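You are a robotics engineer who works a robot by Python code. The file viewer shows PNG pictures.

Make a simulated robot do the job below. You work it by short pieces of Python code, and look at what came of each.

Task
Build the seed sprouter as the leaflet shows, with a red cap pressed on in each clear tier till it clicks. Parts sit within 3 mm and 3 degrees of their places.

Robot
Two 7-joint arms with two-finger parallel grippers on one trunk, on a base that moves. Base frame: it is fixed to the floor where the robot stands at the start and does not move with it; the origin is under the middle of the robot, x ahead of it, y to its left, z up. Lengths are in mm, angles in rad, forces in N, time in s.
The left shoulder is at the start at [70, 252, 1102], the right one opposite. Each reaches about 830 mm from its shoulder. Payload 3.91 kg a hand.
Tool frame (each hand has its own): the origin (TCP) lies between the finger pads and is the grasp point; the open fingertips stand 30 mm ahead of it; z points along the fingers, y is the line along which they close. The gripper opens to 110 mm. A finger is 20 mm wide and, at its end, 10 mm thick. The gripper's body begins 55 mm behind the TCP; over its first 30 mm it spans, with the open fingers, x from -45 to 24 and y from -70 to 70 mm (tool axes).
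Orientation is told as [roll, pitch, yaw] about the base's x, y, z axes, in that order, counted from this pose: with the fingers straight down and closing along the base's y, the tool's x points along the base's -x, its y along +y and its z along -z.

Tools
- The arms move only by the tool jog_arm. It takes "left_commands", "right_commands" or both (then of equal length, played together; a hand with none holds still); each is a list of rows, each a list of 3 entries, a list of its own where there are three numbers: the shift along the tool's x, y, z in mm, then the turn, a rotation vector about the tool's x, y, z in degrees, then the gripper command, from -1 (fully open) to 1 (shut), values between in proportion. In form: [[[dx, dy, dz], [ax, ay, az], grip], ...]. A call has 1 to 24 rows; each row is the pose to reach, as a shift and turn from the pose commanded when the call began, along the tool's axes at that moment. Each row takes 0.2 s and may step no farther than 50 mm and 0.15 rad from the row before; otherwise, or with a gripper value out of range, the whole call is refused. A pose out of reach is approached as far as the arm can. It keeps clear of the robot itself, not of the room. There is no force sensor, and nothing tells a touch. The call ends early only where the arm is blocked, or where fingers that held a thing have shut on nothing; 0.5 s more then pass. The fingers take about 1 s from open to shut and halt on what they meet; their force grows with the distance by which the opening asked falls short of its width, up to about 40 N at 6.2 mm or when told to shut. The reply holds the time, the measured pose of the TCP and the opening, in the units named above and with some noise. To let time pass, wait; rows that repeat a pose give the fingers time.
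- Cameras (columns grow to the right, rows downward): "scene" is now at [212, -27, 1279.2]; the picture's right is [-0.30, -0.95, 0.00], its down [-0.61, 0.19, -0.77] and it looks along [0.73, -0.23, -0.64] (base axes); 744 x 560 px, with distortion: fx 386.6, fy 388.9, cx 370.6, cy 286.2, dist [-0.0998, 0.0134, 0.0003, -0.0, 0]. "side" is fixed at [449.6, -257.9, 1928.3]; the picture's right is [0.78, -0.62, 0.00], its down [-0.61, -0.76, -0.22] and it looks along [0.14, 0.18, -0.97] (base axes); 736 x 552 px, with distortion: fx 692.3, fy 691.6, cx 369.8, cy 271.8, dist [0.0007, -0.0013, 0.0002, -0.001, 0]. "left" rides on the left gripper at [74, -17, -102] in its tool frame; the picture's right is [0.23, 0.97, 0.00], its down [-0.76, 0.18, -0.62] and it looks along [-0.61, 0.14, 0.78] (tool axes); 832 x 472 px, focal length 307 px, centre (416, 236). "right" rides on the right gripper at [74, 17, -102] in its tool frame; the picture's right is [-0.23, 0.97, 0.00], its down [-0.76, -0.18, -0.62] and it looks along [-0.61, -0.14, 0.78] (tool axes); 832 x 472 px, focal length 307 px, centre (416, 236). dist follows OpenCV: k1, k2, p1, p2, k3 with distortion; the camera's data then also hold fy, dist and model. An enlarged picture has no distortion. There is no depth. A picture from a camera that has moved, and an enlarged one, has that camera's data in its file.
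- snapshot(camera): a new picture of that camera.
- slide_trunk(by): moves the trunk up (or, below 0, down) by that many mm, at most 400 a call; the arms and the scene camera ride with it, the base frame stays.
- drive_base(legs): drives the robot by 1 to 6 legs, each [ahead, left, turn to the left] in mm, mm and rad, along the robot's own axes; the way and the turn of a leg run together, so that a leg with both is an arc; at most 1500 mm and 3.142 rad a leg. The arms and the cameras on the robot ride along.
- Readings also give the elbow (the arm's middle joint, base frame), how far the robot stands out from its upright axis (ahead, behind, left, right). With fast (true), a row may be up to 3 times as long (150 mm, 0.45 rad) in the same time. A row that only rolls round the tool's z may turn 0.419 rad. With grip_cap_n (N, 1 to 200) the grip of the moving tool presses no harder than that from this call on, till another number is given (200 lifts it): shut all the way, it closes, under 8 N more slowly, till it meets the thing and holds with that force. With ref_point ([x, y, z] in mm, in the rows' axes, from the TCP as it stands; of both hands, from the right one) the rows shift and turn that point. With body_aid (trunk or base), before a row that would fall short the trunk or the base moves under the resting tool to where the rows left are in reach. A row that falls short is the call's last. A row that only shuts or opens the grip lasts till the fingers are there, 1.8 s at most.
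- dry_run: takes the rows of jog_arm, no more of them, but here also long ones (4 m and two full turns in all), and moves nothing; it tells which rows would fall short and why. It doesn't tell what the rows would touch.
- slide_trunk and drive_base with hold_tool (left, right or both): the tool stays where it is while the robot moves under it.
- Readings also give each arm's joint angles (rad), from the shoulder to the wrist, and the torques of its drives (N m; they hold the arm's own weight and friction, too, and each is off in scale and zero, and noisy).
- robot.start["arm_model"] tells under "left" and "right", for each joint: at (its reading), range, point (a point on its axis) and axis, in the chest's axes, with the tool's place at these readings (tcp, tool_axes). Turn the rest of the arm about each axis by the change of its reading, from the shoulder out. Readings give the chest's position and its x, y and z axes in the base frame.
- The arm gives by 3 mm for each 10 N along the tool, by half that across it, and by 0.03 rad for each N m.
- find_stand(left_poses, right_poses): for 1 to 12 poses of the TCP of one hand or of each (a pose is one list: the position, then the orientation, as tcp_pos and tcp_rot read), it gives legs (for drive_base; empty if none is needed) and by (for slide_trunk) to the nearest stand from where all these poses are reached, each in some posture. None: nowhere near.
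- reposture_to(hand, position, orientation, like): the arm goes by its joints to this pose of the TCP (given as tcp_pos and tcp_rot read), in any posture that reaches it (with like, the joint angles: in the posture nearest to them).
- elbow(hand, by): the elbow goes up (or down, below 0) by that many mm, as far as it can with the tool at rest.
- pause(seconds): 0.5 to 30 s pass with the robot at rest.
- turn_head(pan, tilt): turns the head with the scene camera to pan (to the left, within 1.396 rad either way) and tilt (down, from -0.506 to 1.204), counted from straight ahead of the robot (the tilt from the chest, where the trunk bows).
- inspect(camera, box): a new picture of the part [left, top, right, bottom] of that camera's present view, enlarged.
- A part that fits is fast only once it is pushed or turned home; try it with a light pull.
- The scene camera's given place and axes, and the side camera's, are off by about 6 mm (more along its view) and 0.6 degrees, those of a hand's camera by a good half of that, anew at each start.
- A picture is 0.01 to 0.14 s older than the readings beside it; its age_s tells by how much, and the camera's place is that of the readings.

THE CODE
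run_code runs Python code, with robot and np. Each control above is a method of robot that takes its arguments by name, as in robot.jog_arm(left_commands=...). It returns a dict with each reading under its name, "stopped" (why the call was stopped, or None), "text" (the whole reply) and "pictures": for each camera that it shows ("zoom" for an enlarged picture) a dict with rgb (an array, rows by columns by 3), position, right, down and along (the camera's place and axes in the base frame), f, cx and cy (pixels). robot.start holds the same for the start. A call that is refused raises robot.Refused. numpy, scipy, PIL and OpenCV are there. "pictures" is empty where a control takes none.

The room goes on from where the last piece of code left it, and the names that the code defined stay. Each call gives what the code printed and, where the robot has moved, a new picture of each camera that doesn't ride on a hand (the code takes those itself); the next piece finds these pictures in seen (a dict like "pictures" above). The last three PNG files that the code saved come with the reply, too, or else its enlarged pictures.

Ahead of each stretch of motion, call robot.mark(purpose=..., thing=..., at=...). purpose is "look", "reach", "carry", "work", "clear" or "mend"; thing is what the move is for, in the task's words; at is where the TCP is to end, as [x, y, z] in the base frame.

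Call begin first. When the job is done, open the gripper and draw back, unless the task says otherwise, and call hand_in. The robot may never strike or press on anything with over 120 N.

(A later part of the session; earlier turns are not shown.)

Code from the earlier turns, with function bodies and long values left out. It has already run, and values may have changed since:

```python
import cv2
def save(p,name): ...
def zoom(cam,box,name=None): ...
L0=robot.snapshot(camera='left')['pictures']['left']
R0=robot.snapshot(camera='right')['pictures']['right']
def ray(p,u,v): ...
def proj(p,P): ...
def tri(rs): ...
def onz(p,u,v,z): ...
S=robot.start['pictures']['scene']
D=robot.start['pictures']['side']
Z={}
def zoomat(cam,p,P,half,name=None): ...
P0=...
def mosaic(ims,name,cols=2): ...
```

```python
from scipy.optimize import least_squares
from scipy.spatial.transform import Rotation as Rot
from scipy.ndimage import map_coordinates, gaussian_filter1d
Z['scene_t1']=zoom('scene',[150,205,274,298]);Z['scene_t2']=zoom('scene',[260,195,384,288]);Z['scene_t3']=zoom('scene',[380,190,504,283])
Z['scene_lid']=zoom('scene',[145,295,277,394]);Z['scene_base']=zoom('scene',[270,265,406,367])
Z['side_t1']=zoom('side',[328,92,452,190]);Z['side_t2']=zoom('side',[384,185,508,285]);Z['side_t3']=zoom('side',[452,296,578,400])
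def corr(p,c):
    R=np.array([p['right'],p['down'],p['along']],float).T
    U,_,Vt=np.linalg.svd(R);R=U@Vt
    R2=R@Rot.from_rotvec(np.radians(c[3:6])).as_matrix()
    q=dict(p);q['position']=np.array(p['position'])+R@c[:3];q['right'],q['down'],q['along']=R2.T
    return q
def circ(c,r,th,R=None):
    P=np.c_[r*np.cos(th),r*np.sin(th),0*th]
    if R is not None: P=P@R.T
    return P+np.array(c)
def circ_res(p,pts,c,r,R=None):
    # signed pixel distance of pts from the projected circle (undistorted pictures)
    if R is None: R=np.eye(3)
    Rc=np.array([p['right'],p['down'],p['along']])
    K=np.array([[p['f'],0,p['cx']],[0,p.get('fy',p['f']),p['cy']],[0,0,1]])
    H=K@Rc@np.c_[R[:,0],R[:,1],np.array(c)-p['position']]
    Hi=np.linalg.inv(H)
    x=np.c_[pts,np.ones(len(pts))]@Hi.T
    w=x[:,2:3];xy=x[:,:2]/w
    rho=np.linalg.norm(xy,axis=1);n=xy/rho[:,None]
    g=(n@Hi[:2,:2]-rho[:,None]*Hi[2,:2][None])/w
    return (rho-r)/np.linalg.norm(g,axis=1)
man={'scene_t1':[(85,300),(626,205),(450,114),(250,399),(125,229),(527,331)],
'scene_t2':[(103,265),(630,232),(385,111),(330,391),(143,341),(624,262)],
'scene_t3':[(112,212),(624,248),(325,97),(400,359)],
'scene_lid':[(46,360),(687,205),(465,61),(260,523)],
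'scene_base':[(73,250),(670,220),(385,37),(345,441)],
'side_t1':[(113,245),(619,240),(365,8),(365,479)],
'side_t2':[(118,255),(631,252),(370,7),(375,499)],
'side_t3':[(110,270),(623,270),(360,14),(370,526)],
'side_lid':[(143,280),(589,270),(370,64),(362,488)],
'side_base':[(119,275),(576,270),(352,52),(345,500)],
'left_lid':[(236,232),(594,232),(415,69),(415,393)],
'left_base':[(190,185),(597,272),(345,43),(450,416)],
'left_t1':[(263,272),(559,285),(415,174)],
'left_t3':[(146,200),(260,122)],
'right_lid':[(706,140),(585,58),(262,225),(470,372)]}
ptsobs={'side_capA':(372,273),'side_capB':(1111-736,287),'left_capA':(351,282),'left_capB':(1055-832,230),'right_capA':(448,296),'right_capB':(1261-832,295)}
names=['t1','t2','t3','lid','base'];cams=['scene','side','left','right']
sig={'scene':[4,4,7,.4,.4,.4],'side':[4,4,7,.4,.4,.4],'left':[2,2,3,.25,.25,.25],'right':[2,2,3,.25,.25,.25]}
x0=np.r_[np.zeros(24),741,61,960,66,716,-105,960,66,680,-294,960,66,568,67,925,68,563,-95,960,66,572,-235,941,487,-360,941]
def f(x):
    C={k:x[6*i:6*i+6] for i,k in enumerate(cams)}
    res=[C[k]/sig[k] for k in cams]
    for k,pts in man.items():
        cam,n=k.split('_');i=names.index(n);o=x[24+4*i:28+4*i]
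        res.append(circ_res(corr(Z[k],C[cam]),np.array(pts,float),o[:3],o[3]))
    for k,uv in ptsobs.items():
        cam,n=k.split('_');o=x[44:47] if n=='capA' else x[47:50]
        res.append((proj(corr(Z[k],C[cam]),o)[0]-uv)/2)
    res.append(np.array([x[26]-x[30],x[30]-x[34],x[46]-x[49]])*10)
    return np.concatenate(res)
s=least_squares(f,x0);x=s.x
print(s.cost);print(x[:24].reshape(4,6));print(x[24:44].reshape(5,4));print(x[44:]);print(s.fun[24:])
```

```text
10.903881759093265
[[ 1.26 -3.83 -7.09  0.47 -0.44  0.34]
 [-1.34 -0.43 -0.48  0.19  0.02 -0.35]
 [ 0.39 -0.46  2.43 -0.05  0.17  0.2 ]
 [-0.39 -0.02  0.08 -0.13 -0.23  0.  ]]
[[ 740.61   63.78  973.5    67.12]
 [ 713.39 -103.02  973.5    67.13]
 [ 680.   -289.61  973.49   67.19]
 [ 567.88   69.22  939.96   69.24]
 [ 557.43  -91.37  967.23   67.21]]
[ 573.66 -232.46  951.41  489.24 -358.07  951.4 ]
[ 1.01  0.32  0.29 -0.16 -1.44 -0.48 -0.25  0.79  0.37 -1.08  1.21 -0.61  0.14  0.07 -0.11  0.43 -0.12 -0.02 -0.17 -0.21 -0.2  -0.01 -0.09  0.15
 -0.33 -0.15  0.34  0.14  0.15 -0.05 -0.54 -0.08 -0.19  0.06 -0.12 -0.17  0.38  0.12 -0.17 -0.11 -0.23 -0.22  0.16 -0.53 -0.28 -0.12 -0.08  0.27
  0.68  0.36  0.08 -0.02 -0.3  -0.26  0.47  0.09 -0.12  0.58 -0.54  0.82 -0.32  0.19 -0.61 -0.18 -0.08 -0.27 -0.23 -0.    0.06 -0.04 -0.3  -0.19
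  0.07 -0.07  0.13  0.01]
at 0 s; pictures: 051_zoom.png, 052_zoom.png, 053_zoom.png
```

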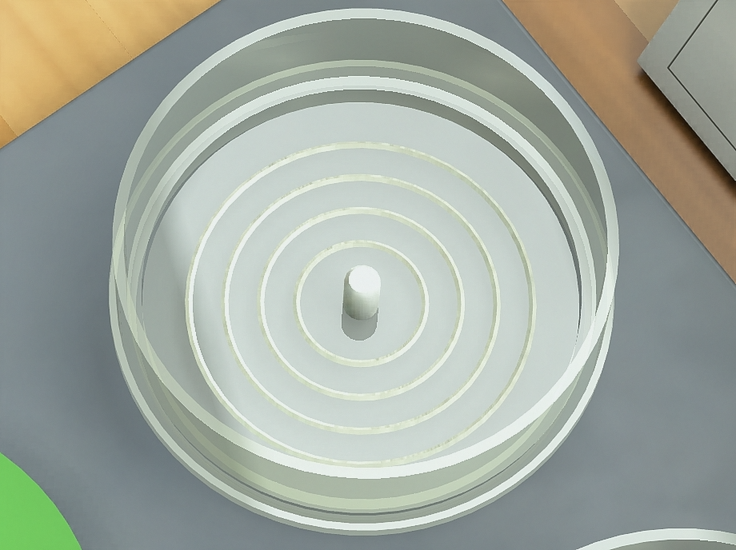

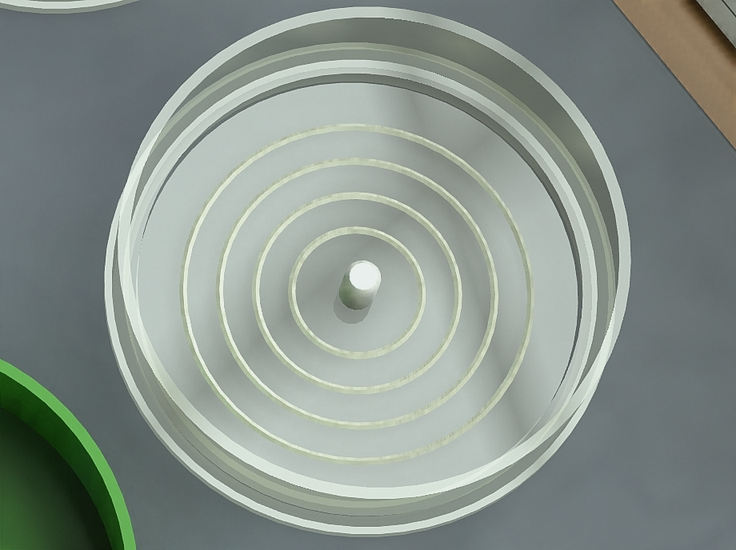

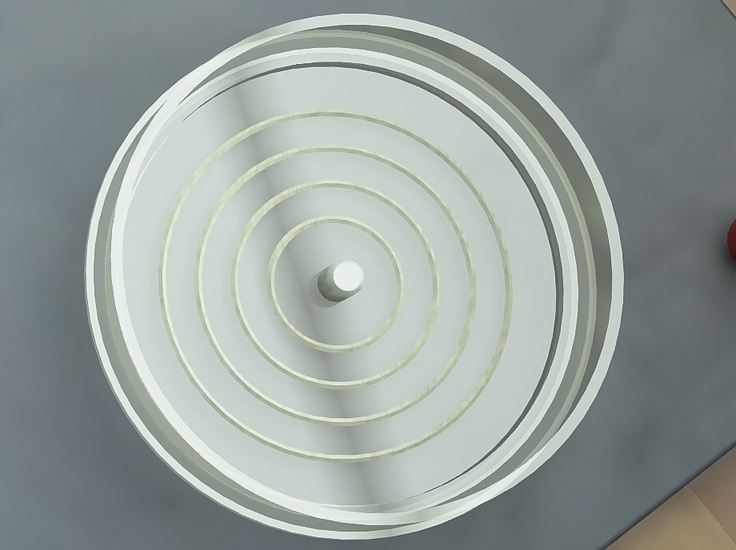

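```python
def edges(p,c,r,w=3,th=None,R=None,minc=4,pc=None):
    # p: corrected picture; returns edge points near the projected circle
    if th is None: th=np.linspace(0,2*np.pi,180,endpoint=False)
    im=p['rgb'].astype(float);H,W=im.shape[:2]
    a=proj(p,circ(c,r,th,R));b=proj(p,circ(c,r,th+1e-3,R));t=b-a;t/=np.linalg.norm(t,axis=1)[:,None];n=np.c_[t[:,1],-t[:,0]]
    s=np.arange(-w-2,w+2.01,0.25);out=[]
    for A,N,T in zip(a,n,t):
        if not(w+4<A[0]<W-w-4 and w+4<A[1]<H-w-4): continue
        pr=0
        for k in(-2,-1,0,1,2):
            q=A+s[:,None]*N+k*T-OFF
            pr=pr+np.stack([map_coordinates(im[...,ch],[q[:,1],q[:,0]],order=1) for ch in range(3)],1)/5
        g=np.linalg.norm(gaussian_filter1d(pr,2.5,axis=0,order=1),axis=1)*4
        i=8+np.argmax(g[8:-8])
        if g[i]<minc or i==8 or i==len(g)-9: continue
        d=0.5*(g[i-1]-g[i+1])/(g[i-1]-2*g[i]+g[i+1]+1e-9)
        out.append(A+(s[i]+d*0.25)*N)
    return np.array(out).reshape(-1,2)
OFF=0.5  # continuous pixel coords: centre (416,236) of an 832x472 picture
CC={k:x[6*i:6*i+6].copy() for i,k in enumerate(cams)}
E={}
for k in list(man)+['left_t2','right_base']:
    cam,n=k.split('_');i=names.index(n);o=x[24+4*i:28+4*i]
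    E[k]=edges(corr(Z[k],CC[cam]),o[:3],o[3],w=2.5)
    rr=circ_res(corr(Z[k],CC[cam]),E[k],o[:3],o[3]);print(k,len(E[k]),np.median(rr).round(2),np.std(rr).round(2))
def f2(x):
    C={k:x[6*i:6*i+6] for i,k in enumerate(cams)}
    res=[C[k]/sig[k] for k in cams]
    for k,pts in E.items():
        cam,n=k.split('_');i=names.index(n);o=x[24+4*i:28+4*i]
        e=circ_res(corr(Z[k],C[cam]),pts,o[:3],o[3])
        res.append(np.sign(e)*np.sqrt(np.log1p((e/0.5)**2))*0.3)
    for k,uv in ptsobs.items():
        cam,n=k.split('_');o=x[44:47] if n=='capA' else x[47:50]
        res.append((proj(corr(Z[k],C[cam]),o)[0]-uv)/1.5)
    res.append(np.array([x[26]-x[30],x[30]-x[34],x[46]-x[49],x[27]-x[31],x[31]-x[35]])*20)
    return np.concatenate(res)
s=least_squares(f2,x);x=s.x
print(s.cost);print(x[:24].reshape(4,6));print(x[24:44].reshape(5,4));print(x[44:])
print(np.sqrt(np.diag(np.linalg.inv(s.jac.T@s.jac)))[24:44].reshape(5,4))
CC={k:x[6*i:6*i+6].copy() for i,k in enumerate(cams)}
OB={n:x[24+4*i:28+4*i].copy() for i,n in enumerate(names)}
def profile(views,rs,zs):
    th=np.linspace(0,2*np.pi,120,endpoint=False);acc=np.zeros((len(zs),len(rs)))
    for p,c in views:
        g=cv2.GaussianBlur(p['rgb'].astype(np.float32).mean(2),(0,0),0.8)
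        gx=cv2.Sobel(g,cv2.CV_32F,1,0)/8;gy=cv2.Sobel(g,cv2.CV_32F,0,1)/8
        for i,z in enumerate(zs):
            rr,tt=np.meshgrid(rs,th,indexing='ij');rr=rr.ravel();tt=tt.ravel()
            a=proj(p,np.c_[rr*np.cos(tt),rr*np.sin(tt),0*tt+z]+c);b=proj(p,np.c_[rr*np.cos(tt+1e-3),rr*np.sin(tt+1e-3),0*tt+z]+c)
            t=b-a;t/=np.linalg.norm(t,axis=1)[:,None]+1e-12;a=a-OFF
            v=np.abs(map_coordinates(gx,[a[:,1],a[:,0]],order=1)*t[:,1]-map_coordinates(gy,[a[:,1],a[:,0]],order=1)*t[:,0])
            acc[i]+=np.minimum(v,5).reshape(len(rs),-1).mean(1)
    return acc/len(views)
def showprof(acc,rs,zs,name,sc=4):
    a=(acc-acc.min())/(acc.max()-acc.min());im=cv2.applyColorMap((a**1.5*255).astype(np.uint8),cv2.COLORMAP_INFERNO)[...,::-1]
    im=cv2.resize(np.ascontiguousarray(im),None,fx=sc,fy=sc,interpolation=cv2.INTER_LINEAR)
    for i,z in enumerate(zs):
        if abs(z/5-round(z/5))<1e-6: cv2.putText(im,'%d'%round(z),(0,i*sc+6),0,0.4,(255,255,255));cv2.line(im,(28,i*sc+2),(36,i*sc+2),(255,255,255))
    for i,z in enumerate(rs):
        if abs(z/5-round(z/5))<1e-6: cv2.putText(im,'%d'%round(z),(i*sc-4,10),0,0.4,(255,255,255));cv2.line(im,(i*sc+2,12),(i*sc+2,20),(255,255,255))
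    save(im,name)
    from scipy.ndimage import maximum_filter
    m=(acc==maximum_filter(acc,7))&(a>0.5)
    print(name,sorted([(round(float(a[i,j]),2),float(rs[j]),float(zs[i])) for i,j in zip(*np.nonzero(m))],reverse=True)[:30])
rs=np.arange(1,75,0.25);zs=np.arange(5,-55,-0.25)
acc=profile([(corr(Z[c+'_'+n],CC[c]),OB[n][:3]) for c in('scene','side') for n in('t1','t2','t3')],rs,zs);showprof(acc,rs,zs,'a.png')
acc=profile([(corr(Z[c+'_base'],CC[c]),OB['base'][:3]) for c in('scene','side','left')],rs,zs);showprof(acc,rs,zs,'b.png')
zs=np.arange(35,-20,-0.25)
acc=profile([(corr(Z[c+'_lid'],CC[c]),OB['lid'][:3]) for c in cams],rs,zs);showprof(acc,rs,zs,'c.png')
```

```text
scene_t1 179 0.57 0.85
scene_t2 180 0.31 0.33
scene_t3 177 0.08 0.69
scene_lid 180 -0.15 0.24
scene_base 179 0.31 0.22
side_t1 178 -0.11 0.29
side_t2 175 -0.18 0.35
side_t3 174 -0.23 0.91
side_lid 180 -0.1 0.37
side_base 180 -0.26 0.4
left_lid 180 -0.12 0.38
left_base 153 -0.16 0.5
left_t1 107 -0.21 0.38
left_t3 108 -0.07 0.3
right_lid 120 -0.5 0.41
left_t2 98 0.32 0.58
right_base 34 -1.5 1.2
22.61171257153064
[[ 0.46 -4.96 -6.81  0.4  -0.39  0.31]
 [-5.08 -0.11  0.36  0.22  0.2  -0.26]
 [ 0.8  -0.02  2.43 -0.03  0.14  0.21]
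 [-1.44  0.17  1.5  -0.11 -0.01  0.06]]
[[ 740.4    63.77  974.21   67.04]
 [ 712.86 -102.69  974.21   67.03]
 [ 679.45 -289.09  974.2    67.04]
 [ 567.84   69.29  940.76   69.04]
 [ 557.17  -91.02  968.27   67.07]]
[ 573.09 -231.89  952.37  488.71 -357.08  952.37]
[[3.38 2.05 3.06 0.46]
 [3.19 1.63 3.06 0.46]
 [3.03 2.   3.06 0.46]
 [2.42 1.88 3.25 0.47]
 [2.32 1.43 3.09 0.45]]
a.png [(1.0, 67.0, 0.0), (0.99, 64.0, 0.0), (0.96, 4.25, -26.0), (0.93, 36.5, -41.25), (0.92, 46.25, -41.5), (0.92, 37.5, -40.5), (0.92, 27.5, -40.5), (0.91, 47.25, -40.5), (0.9, 18.75, -41.25), (0.9, 17.75, -40.5), (0.89, 26.5, -41.25), (0.88, 69.0, -33.5), (0.88, 64.0, -33.5), (0.86, 16.75, -41.25), (0.85, 69.0, -37.5), (0.84, 60.0, -33.5), (0.84, 60.0, -41.5), (0.83, 67.0, -33.5), (0.81, 63.5, -37.75), (0.75, 1.0, -44.75), (0.71, 5.0, -41.75), (0.68, 67.0, -35.25), (0.67, 5.25, -31.0), (0.66, 1.0, -42.25), (0.65, 5.25, -39.5), (0.64, 1.75, -53.5), (0.63, 2.5, -43.5), (0.61, 62.0, -45.5), (0.6, 66.25, -39.5), (0.6, 61.0, -36.0)]
b.png [(1.0, 67.0, 0.0), (0.98, 64.0, 0.0), (0.52, 67.0, -37.5)]
c.png [(1.0, 13.25, 22.5), (0.98, 69.0, 0.0), (0.68, 15.0, 14.0), (0.6, 11.0, -0.25), (0.54, 1.0, 12.25), (0.51, 13.75, 2.5), (0.5, 3.0, -9.75)]
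at 0 s; pictures: a.png, b.png, c.png
```

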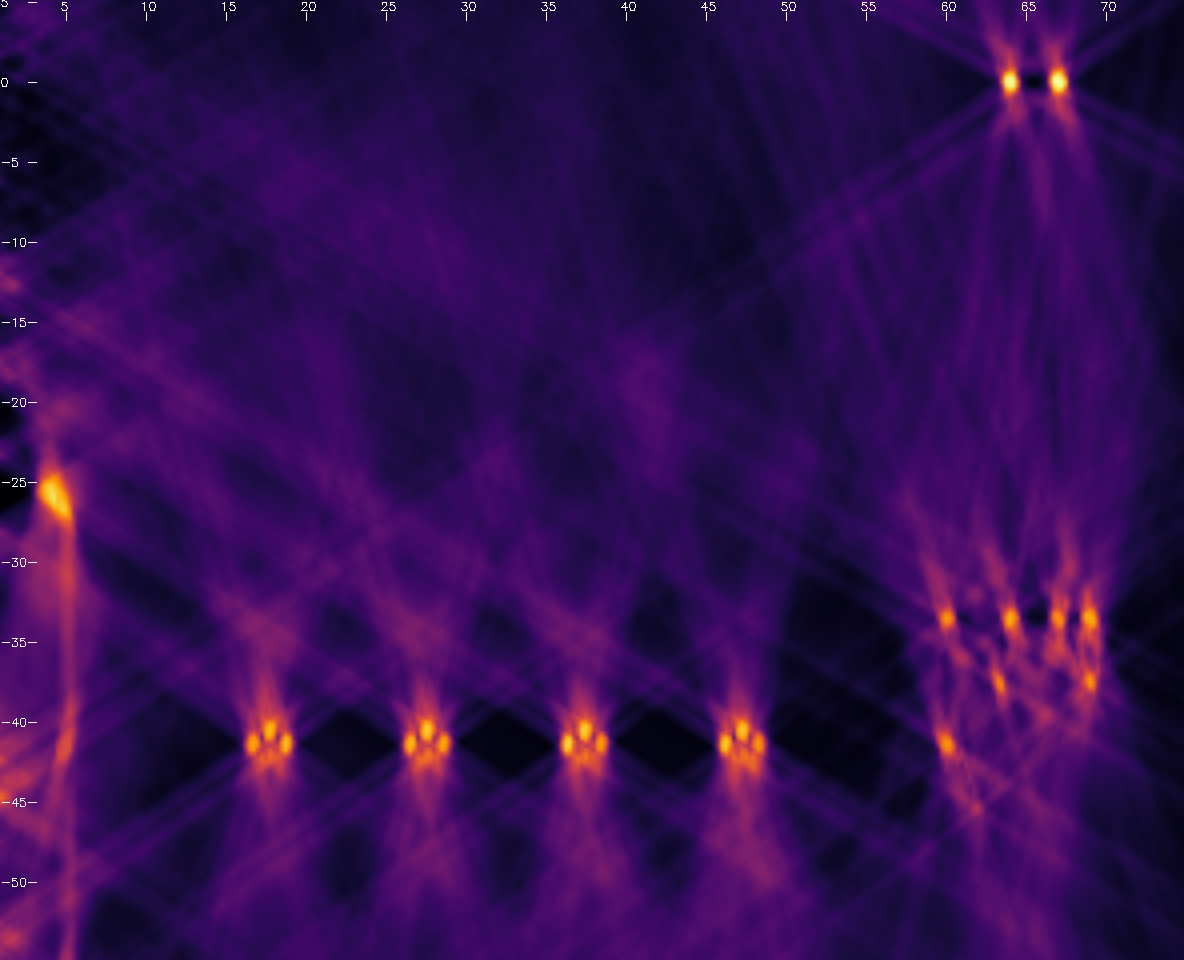

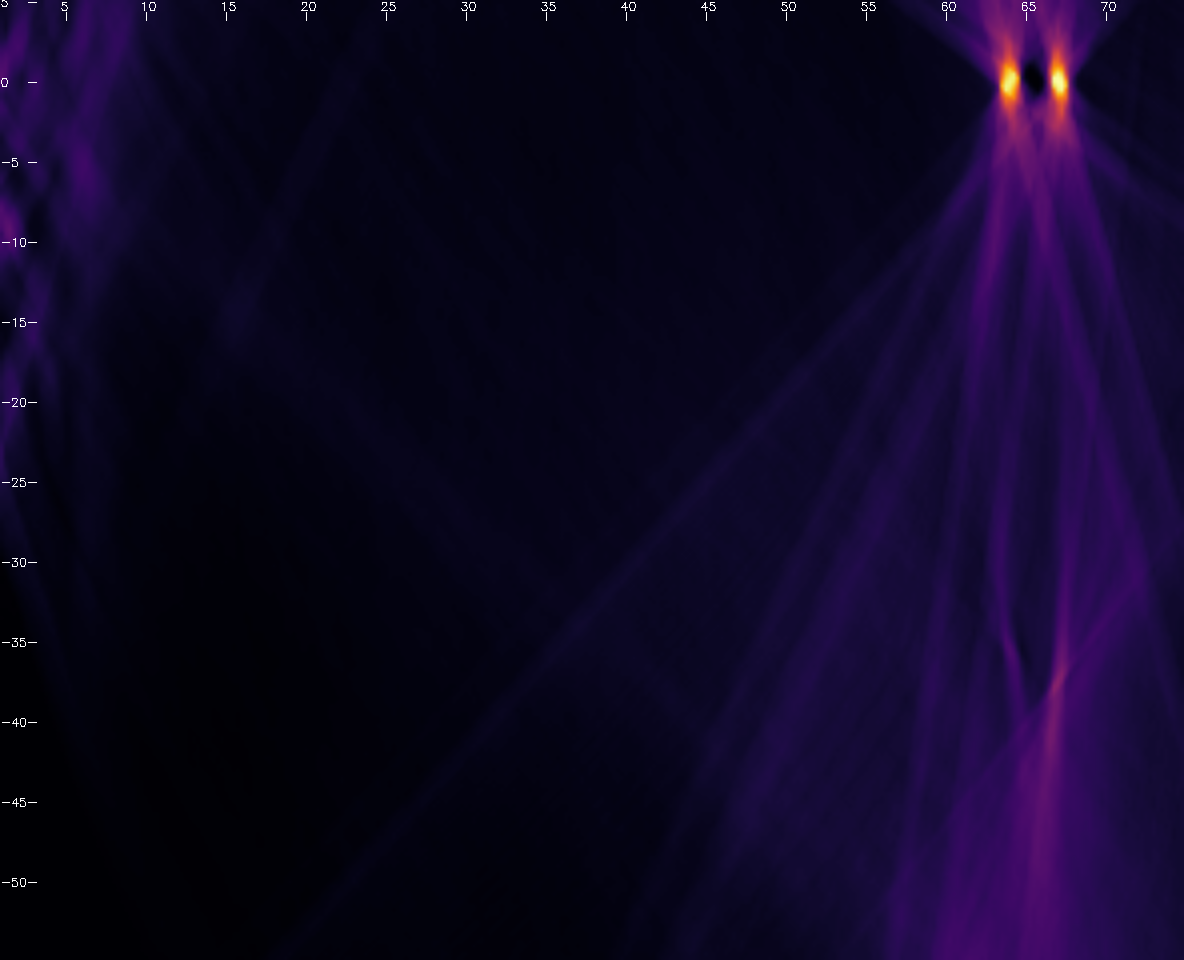

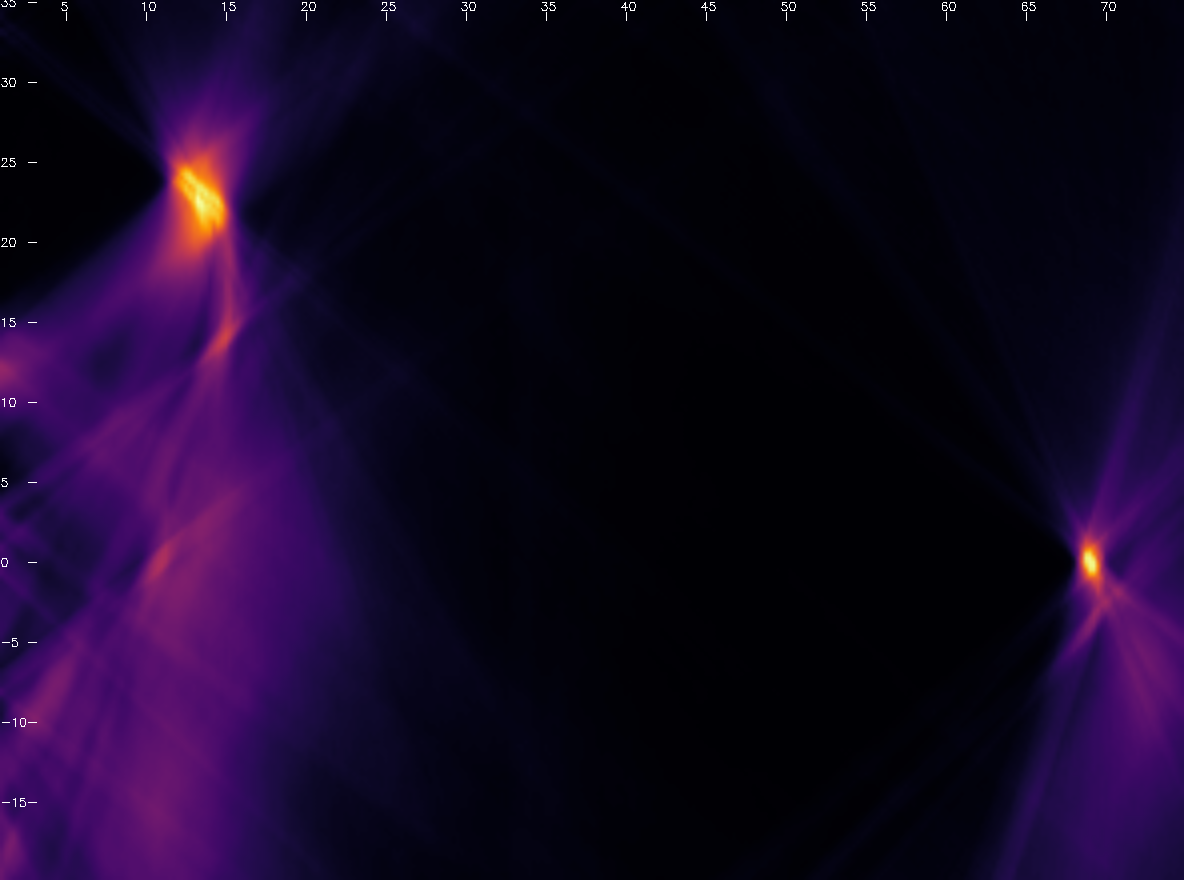

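```python
for i in range(3):
    r=robot.snapshot(camera='right');print(r['text'][:400], r['pictures']['right']['position'])
LP=[[742,131,972,0,0,0],[715,-37,972,0,0,0],[560,-25,1000,0,0,0],[560,-25,1090,0,0,0],[570,70,975,0,0,0],[560,-92,1150,0,0,0]]
RP=[[785,-358,962,0,0,0],[785,-358,1050,0,0,0],[682,-357,972,0,0,0],[575,-233,962,0,0,0],[490,-358,962,0,0,0],[560,-92,1000,0,0,0],[560,-92,1150,0,0,0],[560,-158,1120,0,0,0]]
print(robot.find_stand(left_poses=LP,right_poses=RP)['text'])
print(robot.find_stand(left_poses=LP)['text'])
print(robot.find_stand(right_poses=RP[2:])['text'])
print(robot.find_stand(left_poses=LP[2:])['text'])
```

```text
taken [ 263.4 -249.7 1268.9]
taken [ 263.4 -249.7 1268.9]
taken [ 263.4 -249.7 1268.9]
legs: [[225.0, -225.0, 0.0]]
by: 100.0
legs: [[225.0, 0.0, 0.0]]
by: 0.0
legs: [[150.0, 0.0, 0.0]]
by: 0.0
legs: [[150.0, -75.0, 0.0]]
by: 0.0
at 0 s; pictures: scene, side
```

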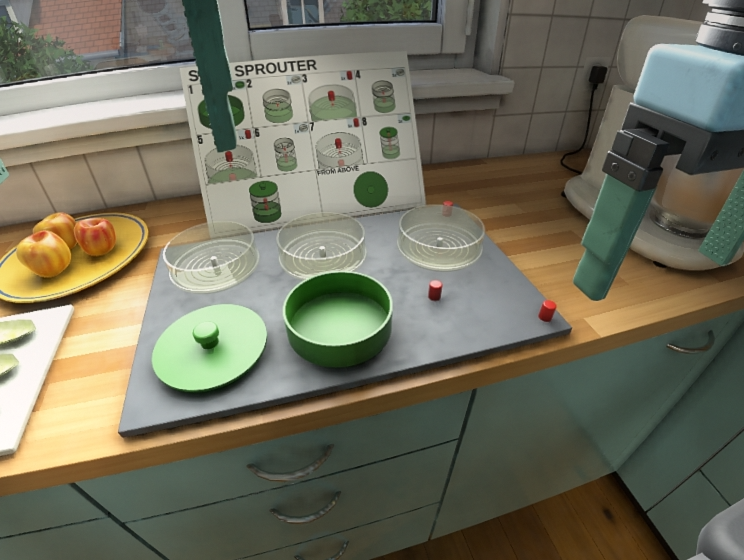

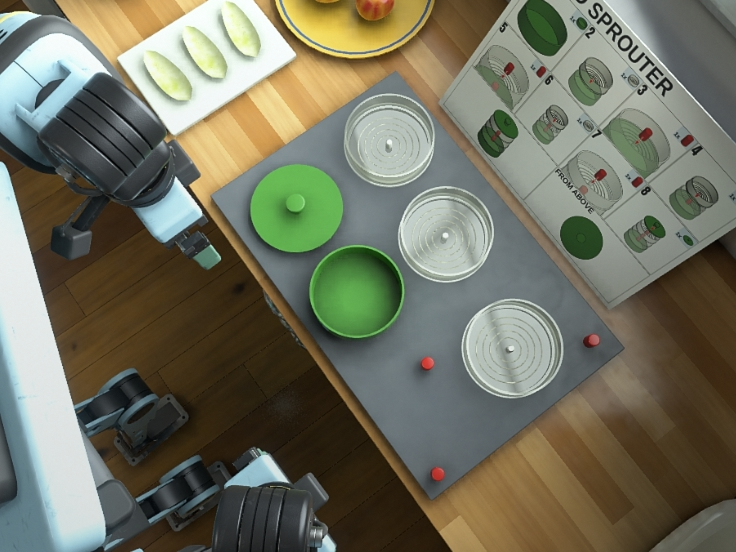

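```python
zb=zoom('side',[0,250,400,550],'a.png')
zc=zoom('scene',[200,330,500,556],'b.png')
zd=zoom('right',[400,20,700,190],'c.png')
Dc=corr(D,CC['side']);Sc=corr(S,CC['scene']);Rc=corr(R0,CC['right']);Lc=corr(L0,CC['left'])
for z in (0,100,200,300): print(z,onz(Dc,188,413,z),onz(Dc,228,462,z))
print('handle1',tri([ray(Sc,290,478),ray(Rc,612,96),ray(Lc,385,60)]))
print('cabinet gap bottom',onz(Rc,429,72,0),onz(Rc,429,72,100),onz(Sc,432,541,100), tri([ray(Rc,429,72),ray(Sc,432,541)]))
print('corner',tri([ray(Rc,255,109),ray(Sc,615,472)]))
print('right cabinet',onz(Rc,203,0,100),onz(Sc,655,560,100))
print('counter edge',onz(Sc,0,490,910),onz(Sc,400,402,910),onz(Sc,744,300,910), onz(Rc,75,228,910),onz(Rc,0,165,910))
print('leaflet',tri([ray(Sc,425,209),ray(Dc,610,308)]),tri([ray(Sc,211,236),ray(Dc,440,103)]),tri([ray(Sc,312,66),ray(Dc,663,87)]))
```

```text
0 [98.24 90.64  0.  ] [108.36 -81.83   0.  ]
100 [116.26  72.74 100.  ] [125.86 -90.79 100.  ]
200 [134.29  54.83 200.  ] [143.36 -99.75 200.  ]
300 [152.31  36.92 300.  ] [ 160.86 -108.71  300.  ]
handle1 (array([451.79,   6.85, 780.3 ]), [5.62, 1.9, 4.55])
cabinet gap bottom [ 504.06 -257.68    0.  ] [ 485.13 -257.18  100.  ] [ 483.09 -279.45  100.  ] (array([ 462.71, -257.26,  202.13]), [3.09, 3.09])
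corner (array([ 454.74, -880.18,  137.59]), [2.58, 2.58])
right cabinet [ 138.42 -881.31  100.  ] [ 219.91 -838.11  100.  ]
counter edge [453.11 297.03 910.  ] [ 439.78 -130.61  910.  ] [ 427.85 -716.15  910.  ] [ 413.83 -798.14  910.  ] [ 311.21 -800.17  910.  ]
leaflet (array([ 844.41, -337.46,  909.14]), [1.02, 1.02]) (array([852.91,  74.69, 922.8 ]), [0.73, 0.73]) (array([ 982.79, -156.32, 1161.77]), [0.72, 0.72])
at 0 s; pictures: a.png, b.png, c.png
```

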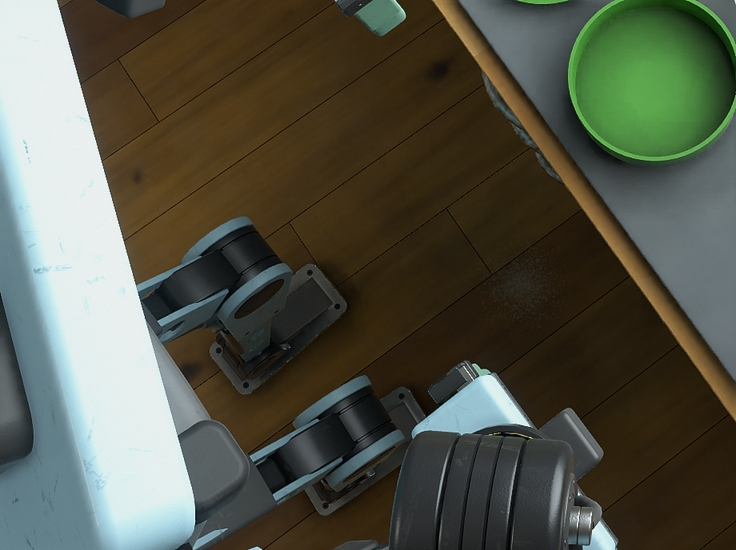

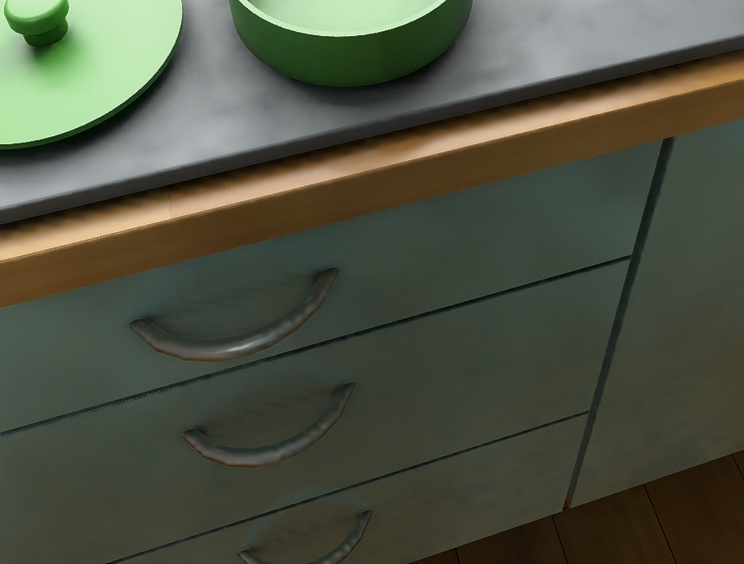

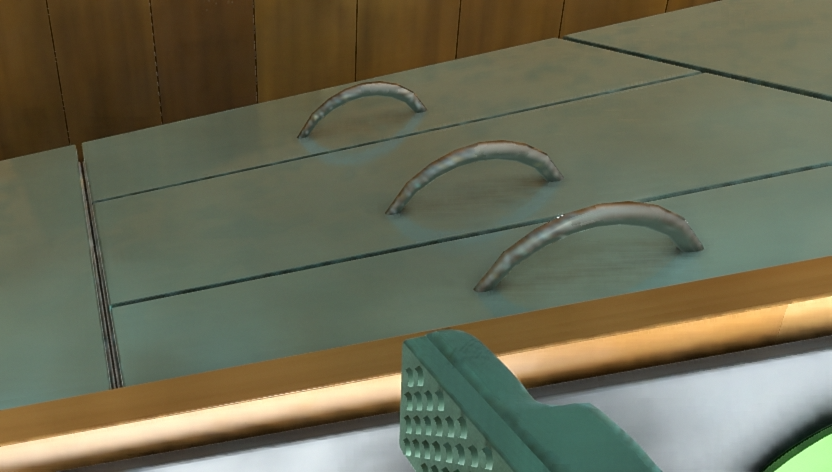

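```python
AM=robot.start['arm_model']
R_T0=np.diag([-1.,1,-1])
def Rtool(rpy): return Rot.from_euler('xyz',rpy).as_matrix()@R_T0
def rpy_of(R): return Rot.from_matrix(R@R_T0.T).as_euler('xyz')
def rod(a,t):
    K=np.array([[0,-a[2],a[1]],[a[2],0,-a[0]],[-a[1],a[0],0]]);return np.eye(3)+np.sin(t)*K+(1-np.cos(t))*K@K
def fk(h,q,full=False):
    m=AM[h];R=np.eye(3);t=np.zeros(3);pts=[];axs=[]
    for i in range(7):
        a=np.array(m['axis'][i]);a=a/np.linalg.norm(a);p=np.array(m['point'][i])
        pts.append(R@p+t);axs.append(R@a)
        Ri=rod(a,q[i]-m['at'][i]);t=t+R@(p-Ri@p);R=R@Ri
    P=R@np.array(m['tcp'])+t;RT=R@np.array(m['tool_axes']).T
    return (P,RT,np.array(pts),np.array(axs)) if full else (P,RT)
ch0=np.array(robot.start['chest position']);chR=np.array(robot.start['chest axes']).T
for h in('left','right'):
    P,RT=fk(h,robot.start[h+'_joint angles']);print(ch0+chR@P,rpy_of(chR@RT))
def ik(h,P,R,q0,ch,chR=chR,it=60):
    lo,hi=np.array(AM[h]['range']).T;q=np.array(q0,float)
    Pc=chR.T@(np.array(P)-ch);Rc_=chR.T@R
    for k in range(it):
        p,r,pts,axs=fk(h,q,True)
        e=np.r_[(Pc-p)/300,Rot.from_matrix(Rc_@r.T).as_rotvec()]
        J=np.r_[np.cross(axs,p-pts).T/300,axs.T]
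        Jp=J.T@np.linalg.inv(J@J.T+1e-4*np.eye(6))
        g=np.exp(-(q-lo)/0.2)-np.exp(-(hi-q)/0.2)
        dq=Jp@e+(np.eye(7)-Jp@J)@g*(0.15 if k<it-8 else 0)
        dq*=min(1,0.2/np.abs(dq).max());q=np.clip(q+dq,lo,hi)
    p,r,pts,_=fk(h,q,True)
    return q,np.linalg.norm(Pc-p),np.minimum(q-lo,hi-q),ch+chR@pts[3]
for d in([130,-90,0],[150,-90,100],[150,-90,140]):
    print('stand',d)
    for h,PP in(('left',LP),('right',RP)):
        q=robot.start[h+'_joint angles']
        for p in PP:
            q,e,m,el=ik(h,p[:3],Rtool(p[3:]),q,ch0+d);print(' ',h,p[:3],round(e,1),q,'margin',m.min().round(2),m.argmin(),el.round())
```

```text
[ 430.23   45.88 1245.85] [ 0. -0.  0.]
[ 338.87 -268.53 1165.74] [-0.  0. -0.]
stand [130, -90, 0]
  left [742, 131, 972] 0.0 [ 2.28  0.56 -1.72  1.3  -1.4   1.57 -2.41] margin 0.43 5 [ 494.  314. 1156.]
  left [715, -37, 972] 0.0 [ 2.31  0.22 -1.75  1.25 -1.32  1.52 -2.14] margin 0.49 5 [ 525.  206. 1170.]
  left [560, -25, 1000] 0.0 [ 2.42  0.44 -1.68  1.93 -1.28  1.5  -1.68] margin 0.5 5 [ 498.  277. 1202.]
  left [560, -25, 1090] 0.0 [ 2.56  0.42 -1.58  1.81 -1.11  1.64 -1.74] margin 0.37 5 [ 482.  272. 1245.]
  left [570, 70, 975] 0.0 [ 2.38  0.72 -1.72  2.04 -1.35  1.52 -1.84] margin 0.47 3 [ 461.  359. 1176.]
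  left [560, -92, 1150] 0.0 [ 2.65  0.21 -1.54  1.55 -1.02  1.72 -1.75] margin 0.29 5 [ 482.  200. 1280.]
  right [785, -358, 962] 33.7 [-0.86  2.57  1.33  1.04  1.79 -1.54  0.5 ] margin 0.0 1 [ 492. -499. 1153.]
  right [785, -358, 1050] 55.4 [-0.75  2.57  1.39  0.94  1.81 -1.7   0.46] margin 0.0 1 [ 484. -499. 1187.]
  right [682, -357, 972] 0.0 [-0.66  2.38  1.18  1.62  1.85 -1.45  0.78] margin 0.19 1 [ 445. -553. 1191.]
  right [575, -233, 962] 0.0 [-0.7   2.49  1.31  2.02  1.81 -1.41  1.31] margin 0.07 1 [ 469. -520. 1194.]
  right [490, -358, 962] 0.0 [-0.43  2.03  1.06  2.38  1.8  -1.42  1.18] margin 0.13 3 [ 348. -629. 1190.]
  right [560, -92, 1000] 112.5 [-0.77  2.57  1.52  1.87  1.84 -1.52  1.57] margin 0.0 1 [ 485. -498. 1185.]
  right [560, -92, 1150] 123.7 [-0.44  2.57  1.54  1.65  2.17 -1.65  1.41] margin 0.0 1 [ 444. -498. 1271.]
  right [560, -158, 1120] 53.2 [-0.48  2.57  1.51  1.78  2.12 -1.64  1.36] margin 0.0 1 [ 450. -498. 1261.]
stand [150, -90, 100]
  left [742, 131, 972] 0.0 [ 2.09  0.62 -1.7   1.43 -1.55  1.45 -2.33] margin 0.56 5 [ 510.  330. 1200.]
  left [715, -37, 972] 0.0 [ 2.11  0.26 -1.73  1.37 -1.52  1.42 -2.04] margin 0.58 5 [ 550.  220. 1206.]
  left [560, -25, 1000] 0.0 [ 2.22  0.45 -1.75  2.04 -1.52  1.41 -1.56] margin 0.48 3 [ 532.  279. 1238.]
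  left [560, -25, 1090] 0.0 [ 2.39  0.45 -1.66  2.01 -1.3   1.5  -1.61] margin 0.51 3 [ 520.  281. 1293.]
  left [570, 70, 975] 0.0 [ 2.18  0.73 -1.8   2.13 -1.6   1.39 -1.75] margin 0.38 3 [ 488.  362. 1221.]
  left [560, -92, 1150] 0.0 [ 2.49  0.25 -1.59  1.8  -1.17  1.57 -1.59] margin 0.44 5 [ 525.  215. 1330.]
  right [785, -358, 962] 9.3 [-0.95  2.57  1.2   1.17  1.78 -1.32  0.57] margin 0.0 1 [ 515. -500. 1223.]
  right [785, -358, 1050] 1.5 [-0.83  2.57  1.27  1.18  1.81 -1.48  0.57] margin 0.0 1 [ 510. -499. 1259.]
  right [682, -357, 972] 0.0 [-0.76  2.36  1.04  1.72  1.74 -1.23  0.86] margin 0.2 1 [ 469. -558. 1261.]
  right [575, -233, 962] 0.0 [-0.85  2.51  1.18  2.09  1.58 -1.25  1.42] margin 0.06 1 [ 502. -517. 1247.]
  right [490, -358, 962] 0.0 [-0.57  2.06  0.82  2.45  1.47 -1.2   1.3 ] margin 0.06 3 [ 386. -626. 1266.]
  right [560, -92, 1000] 114.7 [-0.99  2.57  1.47  1.97  1.59 -1.47  1.68] margin 0.0 1 [ 516. -498. 1218.]
  right [560, -92, 1150] 106.2 [-0.63  2.57  1.53  1.87  1.98 -1.53  1.57] margin 0.0 1 [ 491. -498. 1322.]
  right [560, -158, 1120] 38.0 [-0.67  2.57  1.49  1.99  1.92 -1.52  1.51] margin 0.0 1 [ 496. -498. 1309.]
stand [150, -90, 140]
  left [742, 131, 972] 0.0 [ 2.02  0.61 -1.7   1.4  -1.6   1.39 -2.34] margin 0.62 5 [ 510.  327. 1218.]
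  left [715, -37, 972] 0.0 [ 2.03  0.26 -1.73  1.34 -1.59  1.39 -2.05] margin 0.62 5 [ 550.  218. 1218.]
  left [560, -25, 1000] 0.0 [ 2.12  0.44 -1.77  2.02 -1.62  1.39 -1.56] margin 0.49 3 [ 535.  277. 1247.]
  left [560, -25, 1090] 0.0 [ 2.31  0.45 -1.69  2.03 -1.4   1.46 -1.58] margin 0.48 3 [ 526.  281. 1309.]
  left [570, 70, 975] 0.0 [ 2.1   0.72 -1.83  2.11 -1.7   1.35 -1.74] margin 0.41 3 [ 490.  360. 1237.]
  left [560, -92, 1150] 0.0 [ 2.42  0.25 -1.62  1.85 -1.26  1.52 -1.56] margin 0.49 5 [ 534.  216. 1347.]
  right [785, -358, 962] 19.9 [-1.01  2.57  1.17  1.14  1.77 -1.25  0.56] margin 0.0 1 [ 515. -500. 1244.]
  right [785, -358, 1050] 2.1 [-0.88  2.57  1.24  1.19  1.8  -1.41  0.57] margin 0.0 1 [ 513. -500. 1283.]
  right [682, -357, 972] 0.0 [-0.82  2.39  0.99  1.7   1.7  -1.14  0.87] margin 0.18 1 [ 477. -552. 1286.]
  right [575, -233, 962] 0.0 [-0.92  2.53  1.12  2.06  1.49 -1.19  1.44] margin 0.04 1 [ 508. -511. 1268.]
  right [490, -358, 962] 0.0 [-0.64  2.12  0.73  2.42  1.34 -1.1   1.36] margin 0.1 3 [ 404. -616. 1298.]
  right [560, -92, 1000] 120.3 [-1.08  2.57  1.43  1.96  1.5  -1.44  1.69] margin 0.0 1 [ 516. -498. 1232.]
  right [560, -92, 1150] 106.4 [-0.73  2.57  1.52  1.92  1.88 -1.51  1.61] margin 0.0 1 [ 501. -498. 1335.]
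  right [560, -158, 1120] 37.8 [-0.77  2.57  1.47  2.03  1.82 -1.49  1.54] margin 0.0 1 [ 505. -498. 1323.]
at 0 s; pictures: none, as the robot has not moved
```

```python
LOG=[robot.start]
robot.mark(purpose='reach',thing='first clear tier',at=[713,-36,975])
r=robot.drive_base(legs=[[125,-90,0]]);LOG.append(r);print(r['text']);print(r['pictures'].keys())
for h in('left','right'):
    p=robot.snapshot(camera=h)['pictures'][h]
    R=Rtool(r[h+'_tcp_rot']);print(h,R.T@(p['position']-r[h+'_tcp_pos']),(R.T@p['along'])*1000,(R.T@p['right'])*1000)
    p=robot.start['pictures'][h];R=Rtool(robot.start[h+'_tcp_rot']);print(h,R.T@(p['position']-robot.start[h+'_tcp_pos']),(R.T@p['along'])*1000,(R.T@p['right'])*1000)
```

```text
clock: 2.0
left_tcp_pos: [555.1, -42.2, 1246.2]
left_tcp_rot: [-0.002, 0.001, 0.003]
left_grip_width: 109.9
left_joint angles: [2.674, 0.244, -1.326, 1.382, -1.031, 2.011, -1.806]
left_joint torques: [13.93, 1.41, 4.59, -0.85, -0.16, -0.2, 0.23]
left_elbow: [467.8, 217.1, 1287.1]
right_tcp_pos: [464.7, -355.7, 1167.0]
right_tcp_rot: [-0.001, -0.001, 0.002]
right_grip_width: 109.9
right_joint angles: [0.422, 2.323, 0.668, 2.107, 2.461, -1.548, 0.829]
right_joint torques: [8.0, 9.45, 2.54, -3.85, 0.1, 0.07, 0.07]
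right_elbow: [240.8, -570.5, 1339.6]
trunk travel left (down, up): [-367.0, 148.0]
robot x, y, heading: [126.4, -90.7, -0.002]
stands out: [475.0, 302.0, 377.0, 561.0]
chest position: [178.4, -87.9, 1111.4]
chest axes: [[0.8698, 0.0012, -0.4935], [-0.0015, 1.0, -0.0002], [0.4935, 0.001, 0.8698]]
head pan, tilt: [-0.307, 0.7]
dict_keys([])
left [  74.15  -17.48 -101.19] [-608.    141.74  781.11] [226.38 973.98  -0.52]
left [  73.24  -17.76 -100.79] [-606.87  142.35  781.91] [227.45 973.76  -0.82]
right [  74.56   18.05 -100.59] [-607.34 -140.63  781.95] [-227.15  973.85   -1.35]
right [  74.5    18.4  -103.59] [-605.52 -141.12  783.25] [-227.7   973.8    -0.65]
at 2 s; pictures: scene, side
```

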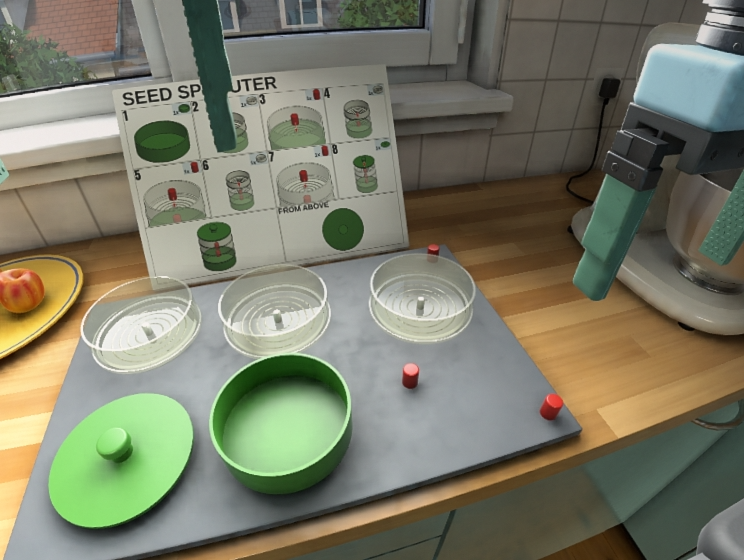

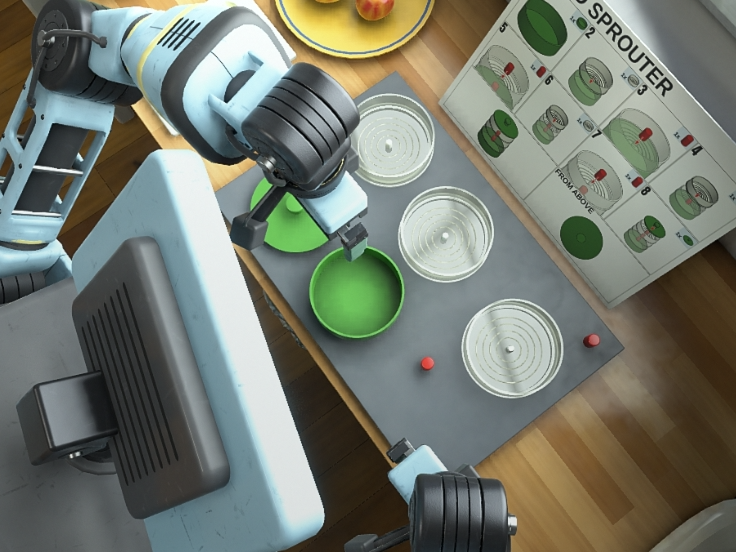

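```python
def snaps(): return {c:robot.snapshot(camera=c)['pictures'][c] for c in cams}
SN=[robot.start['pictures'],snaps()]
for c in cams: print(c,SN[1][c]['position']-SN[0][c]['position'],(SN[1][c]['along']-SN[0][c]['along'])*1000,(SN[1][c]['right']-SN[0][c]['right'])*1000)
def zoomcirc(cam,p,c,r,mar=6,zr=(0,)):
    # enlarged picture round a circle
    H,W=p['rgb'].shape[:2];th=np.linspace(0,6.28,40)
    uv=np.concatenate([proj(corr(p,CC[cam]),circ(np.array(c)+[0,0,dz],r,th)) for dz in zr])
    l,t=np.maximum(uv.min(0)-mar,0);rr,b=np.minimum(uv.max(0)+mar,[W,H])
    if rr-l<5 or b-t<5: return None
    return zoom(cam,[int(l),int(t),int(np.ceil(rr)),int(np.ceil(b))])
Z1={}
for n in names:
    for c in('scene','left','right'):
        z=zoomcirc(c,SN[1][c],OB[n][:3],OB[n][3]+2)
        if z is not None: Z1[c+'_'+n]=z
print(Z1.keys())
mosaic([SN[1]['left'],SN[1]['right']],'a.png')
mosaic([cv2.resize(z['rgb'],None,fx=.5,fy=.5,interpolation=cv2.INTER_AREA) for z in Z1.values()],'b.png',4)
```

```text
scene [125.3 -88.    0.1] [0.7 1.  0.3] [ 1.5 -0.5  0.1]
side [0. 0. 0.] [0. 0. 0.] [0. 0. 0.]
left [124.7 -88.2   0.7] [1.  0.  0.8] [ 0.1  0.  -0.3]
right [126.6 -88.   -1.4] [2.1 1.7 1.3] [-2.5  0.5  0.7]
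dict_keys(['scene_t1', 'left_t1', 'right_t1', 'scene_t2', 'left_t2', 'right_t2', 'scene_t3', 'left_t3', 'right_t3', 'scene_lid', 'left_lid', 'right_lid', 'scene_base', 'left_base', 'right_base'])
at 2 s; pictures: a.png, b.png
```

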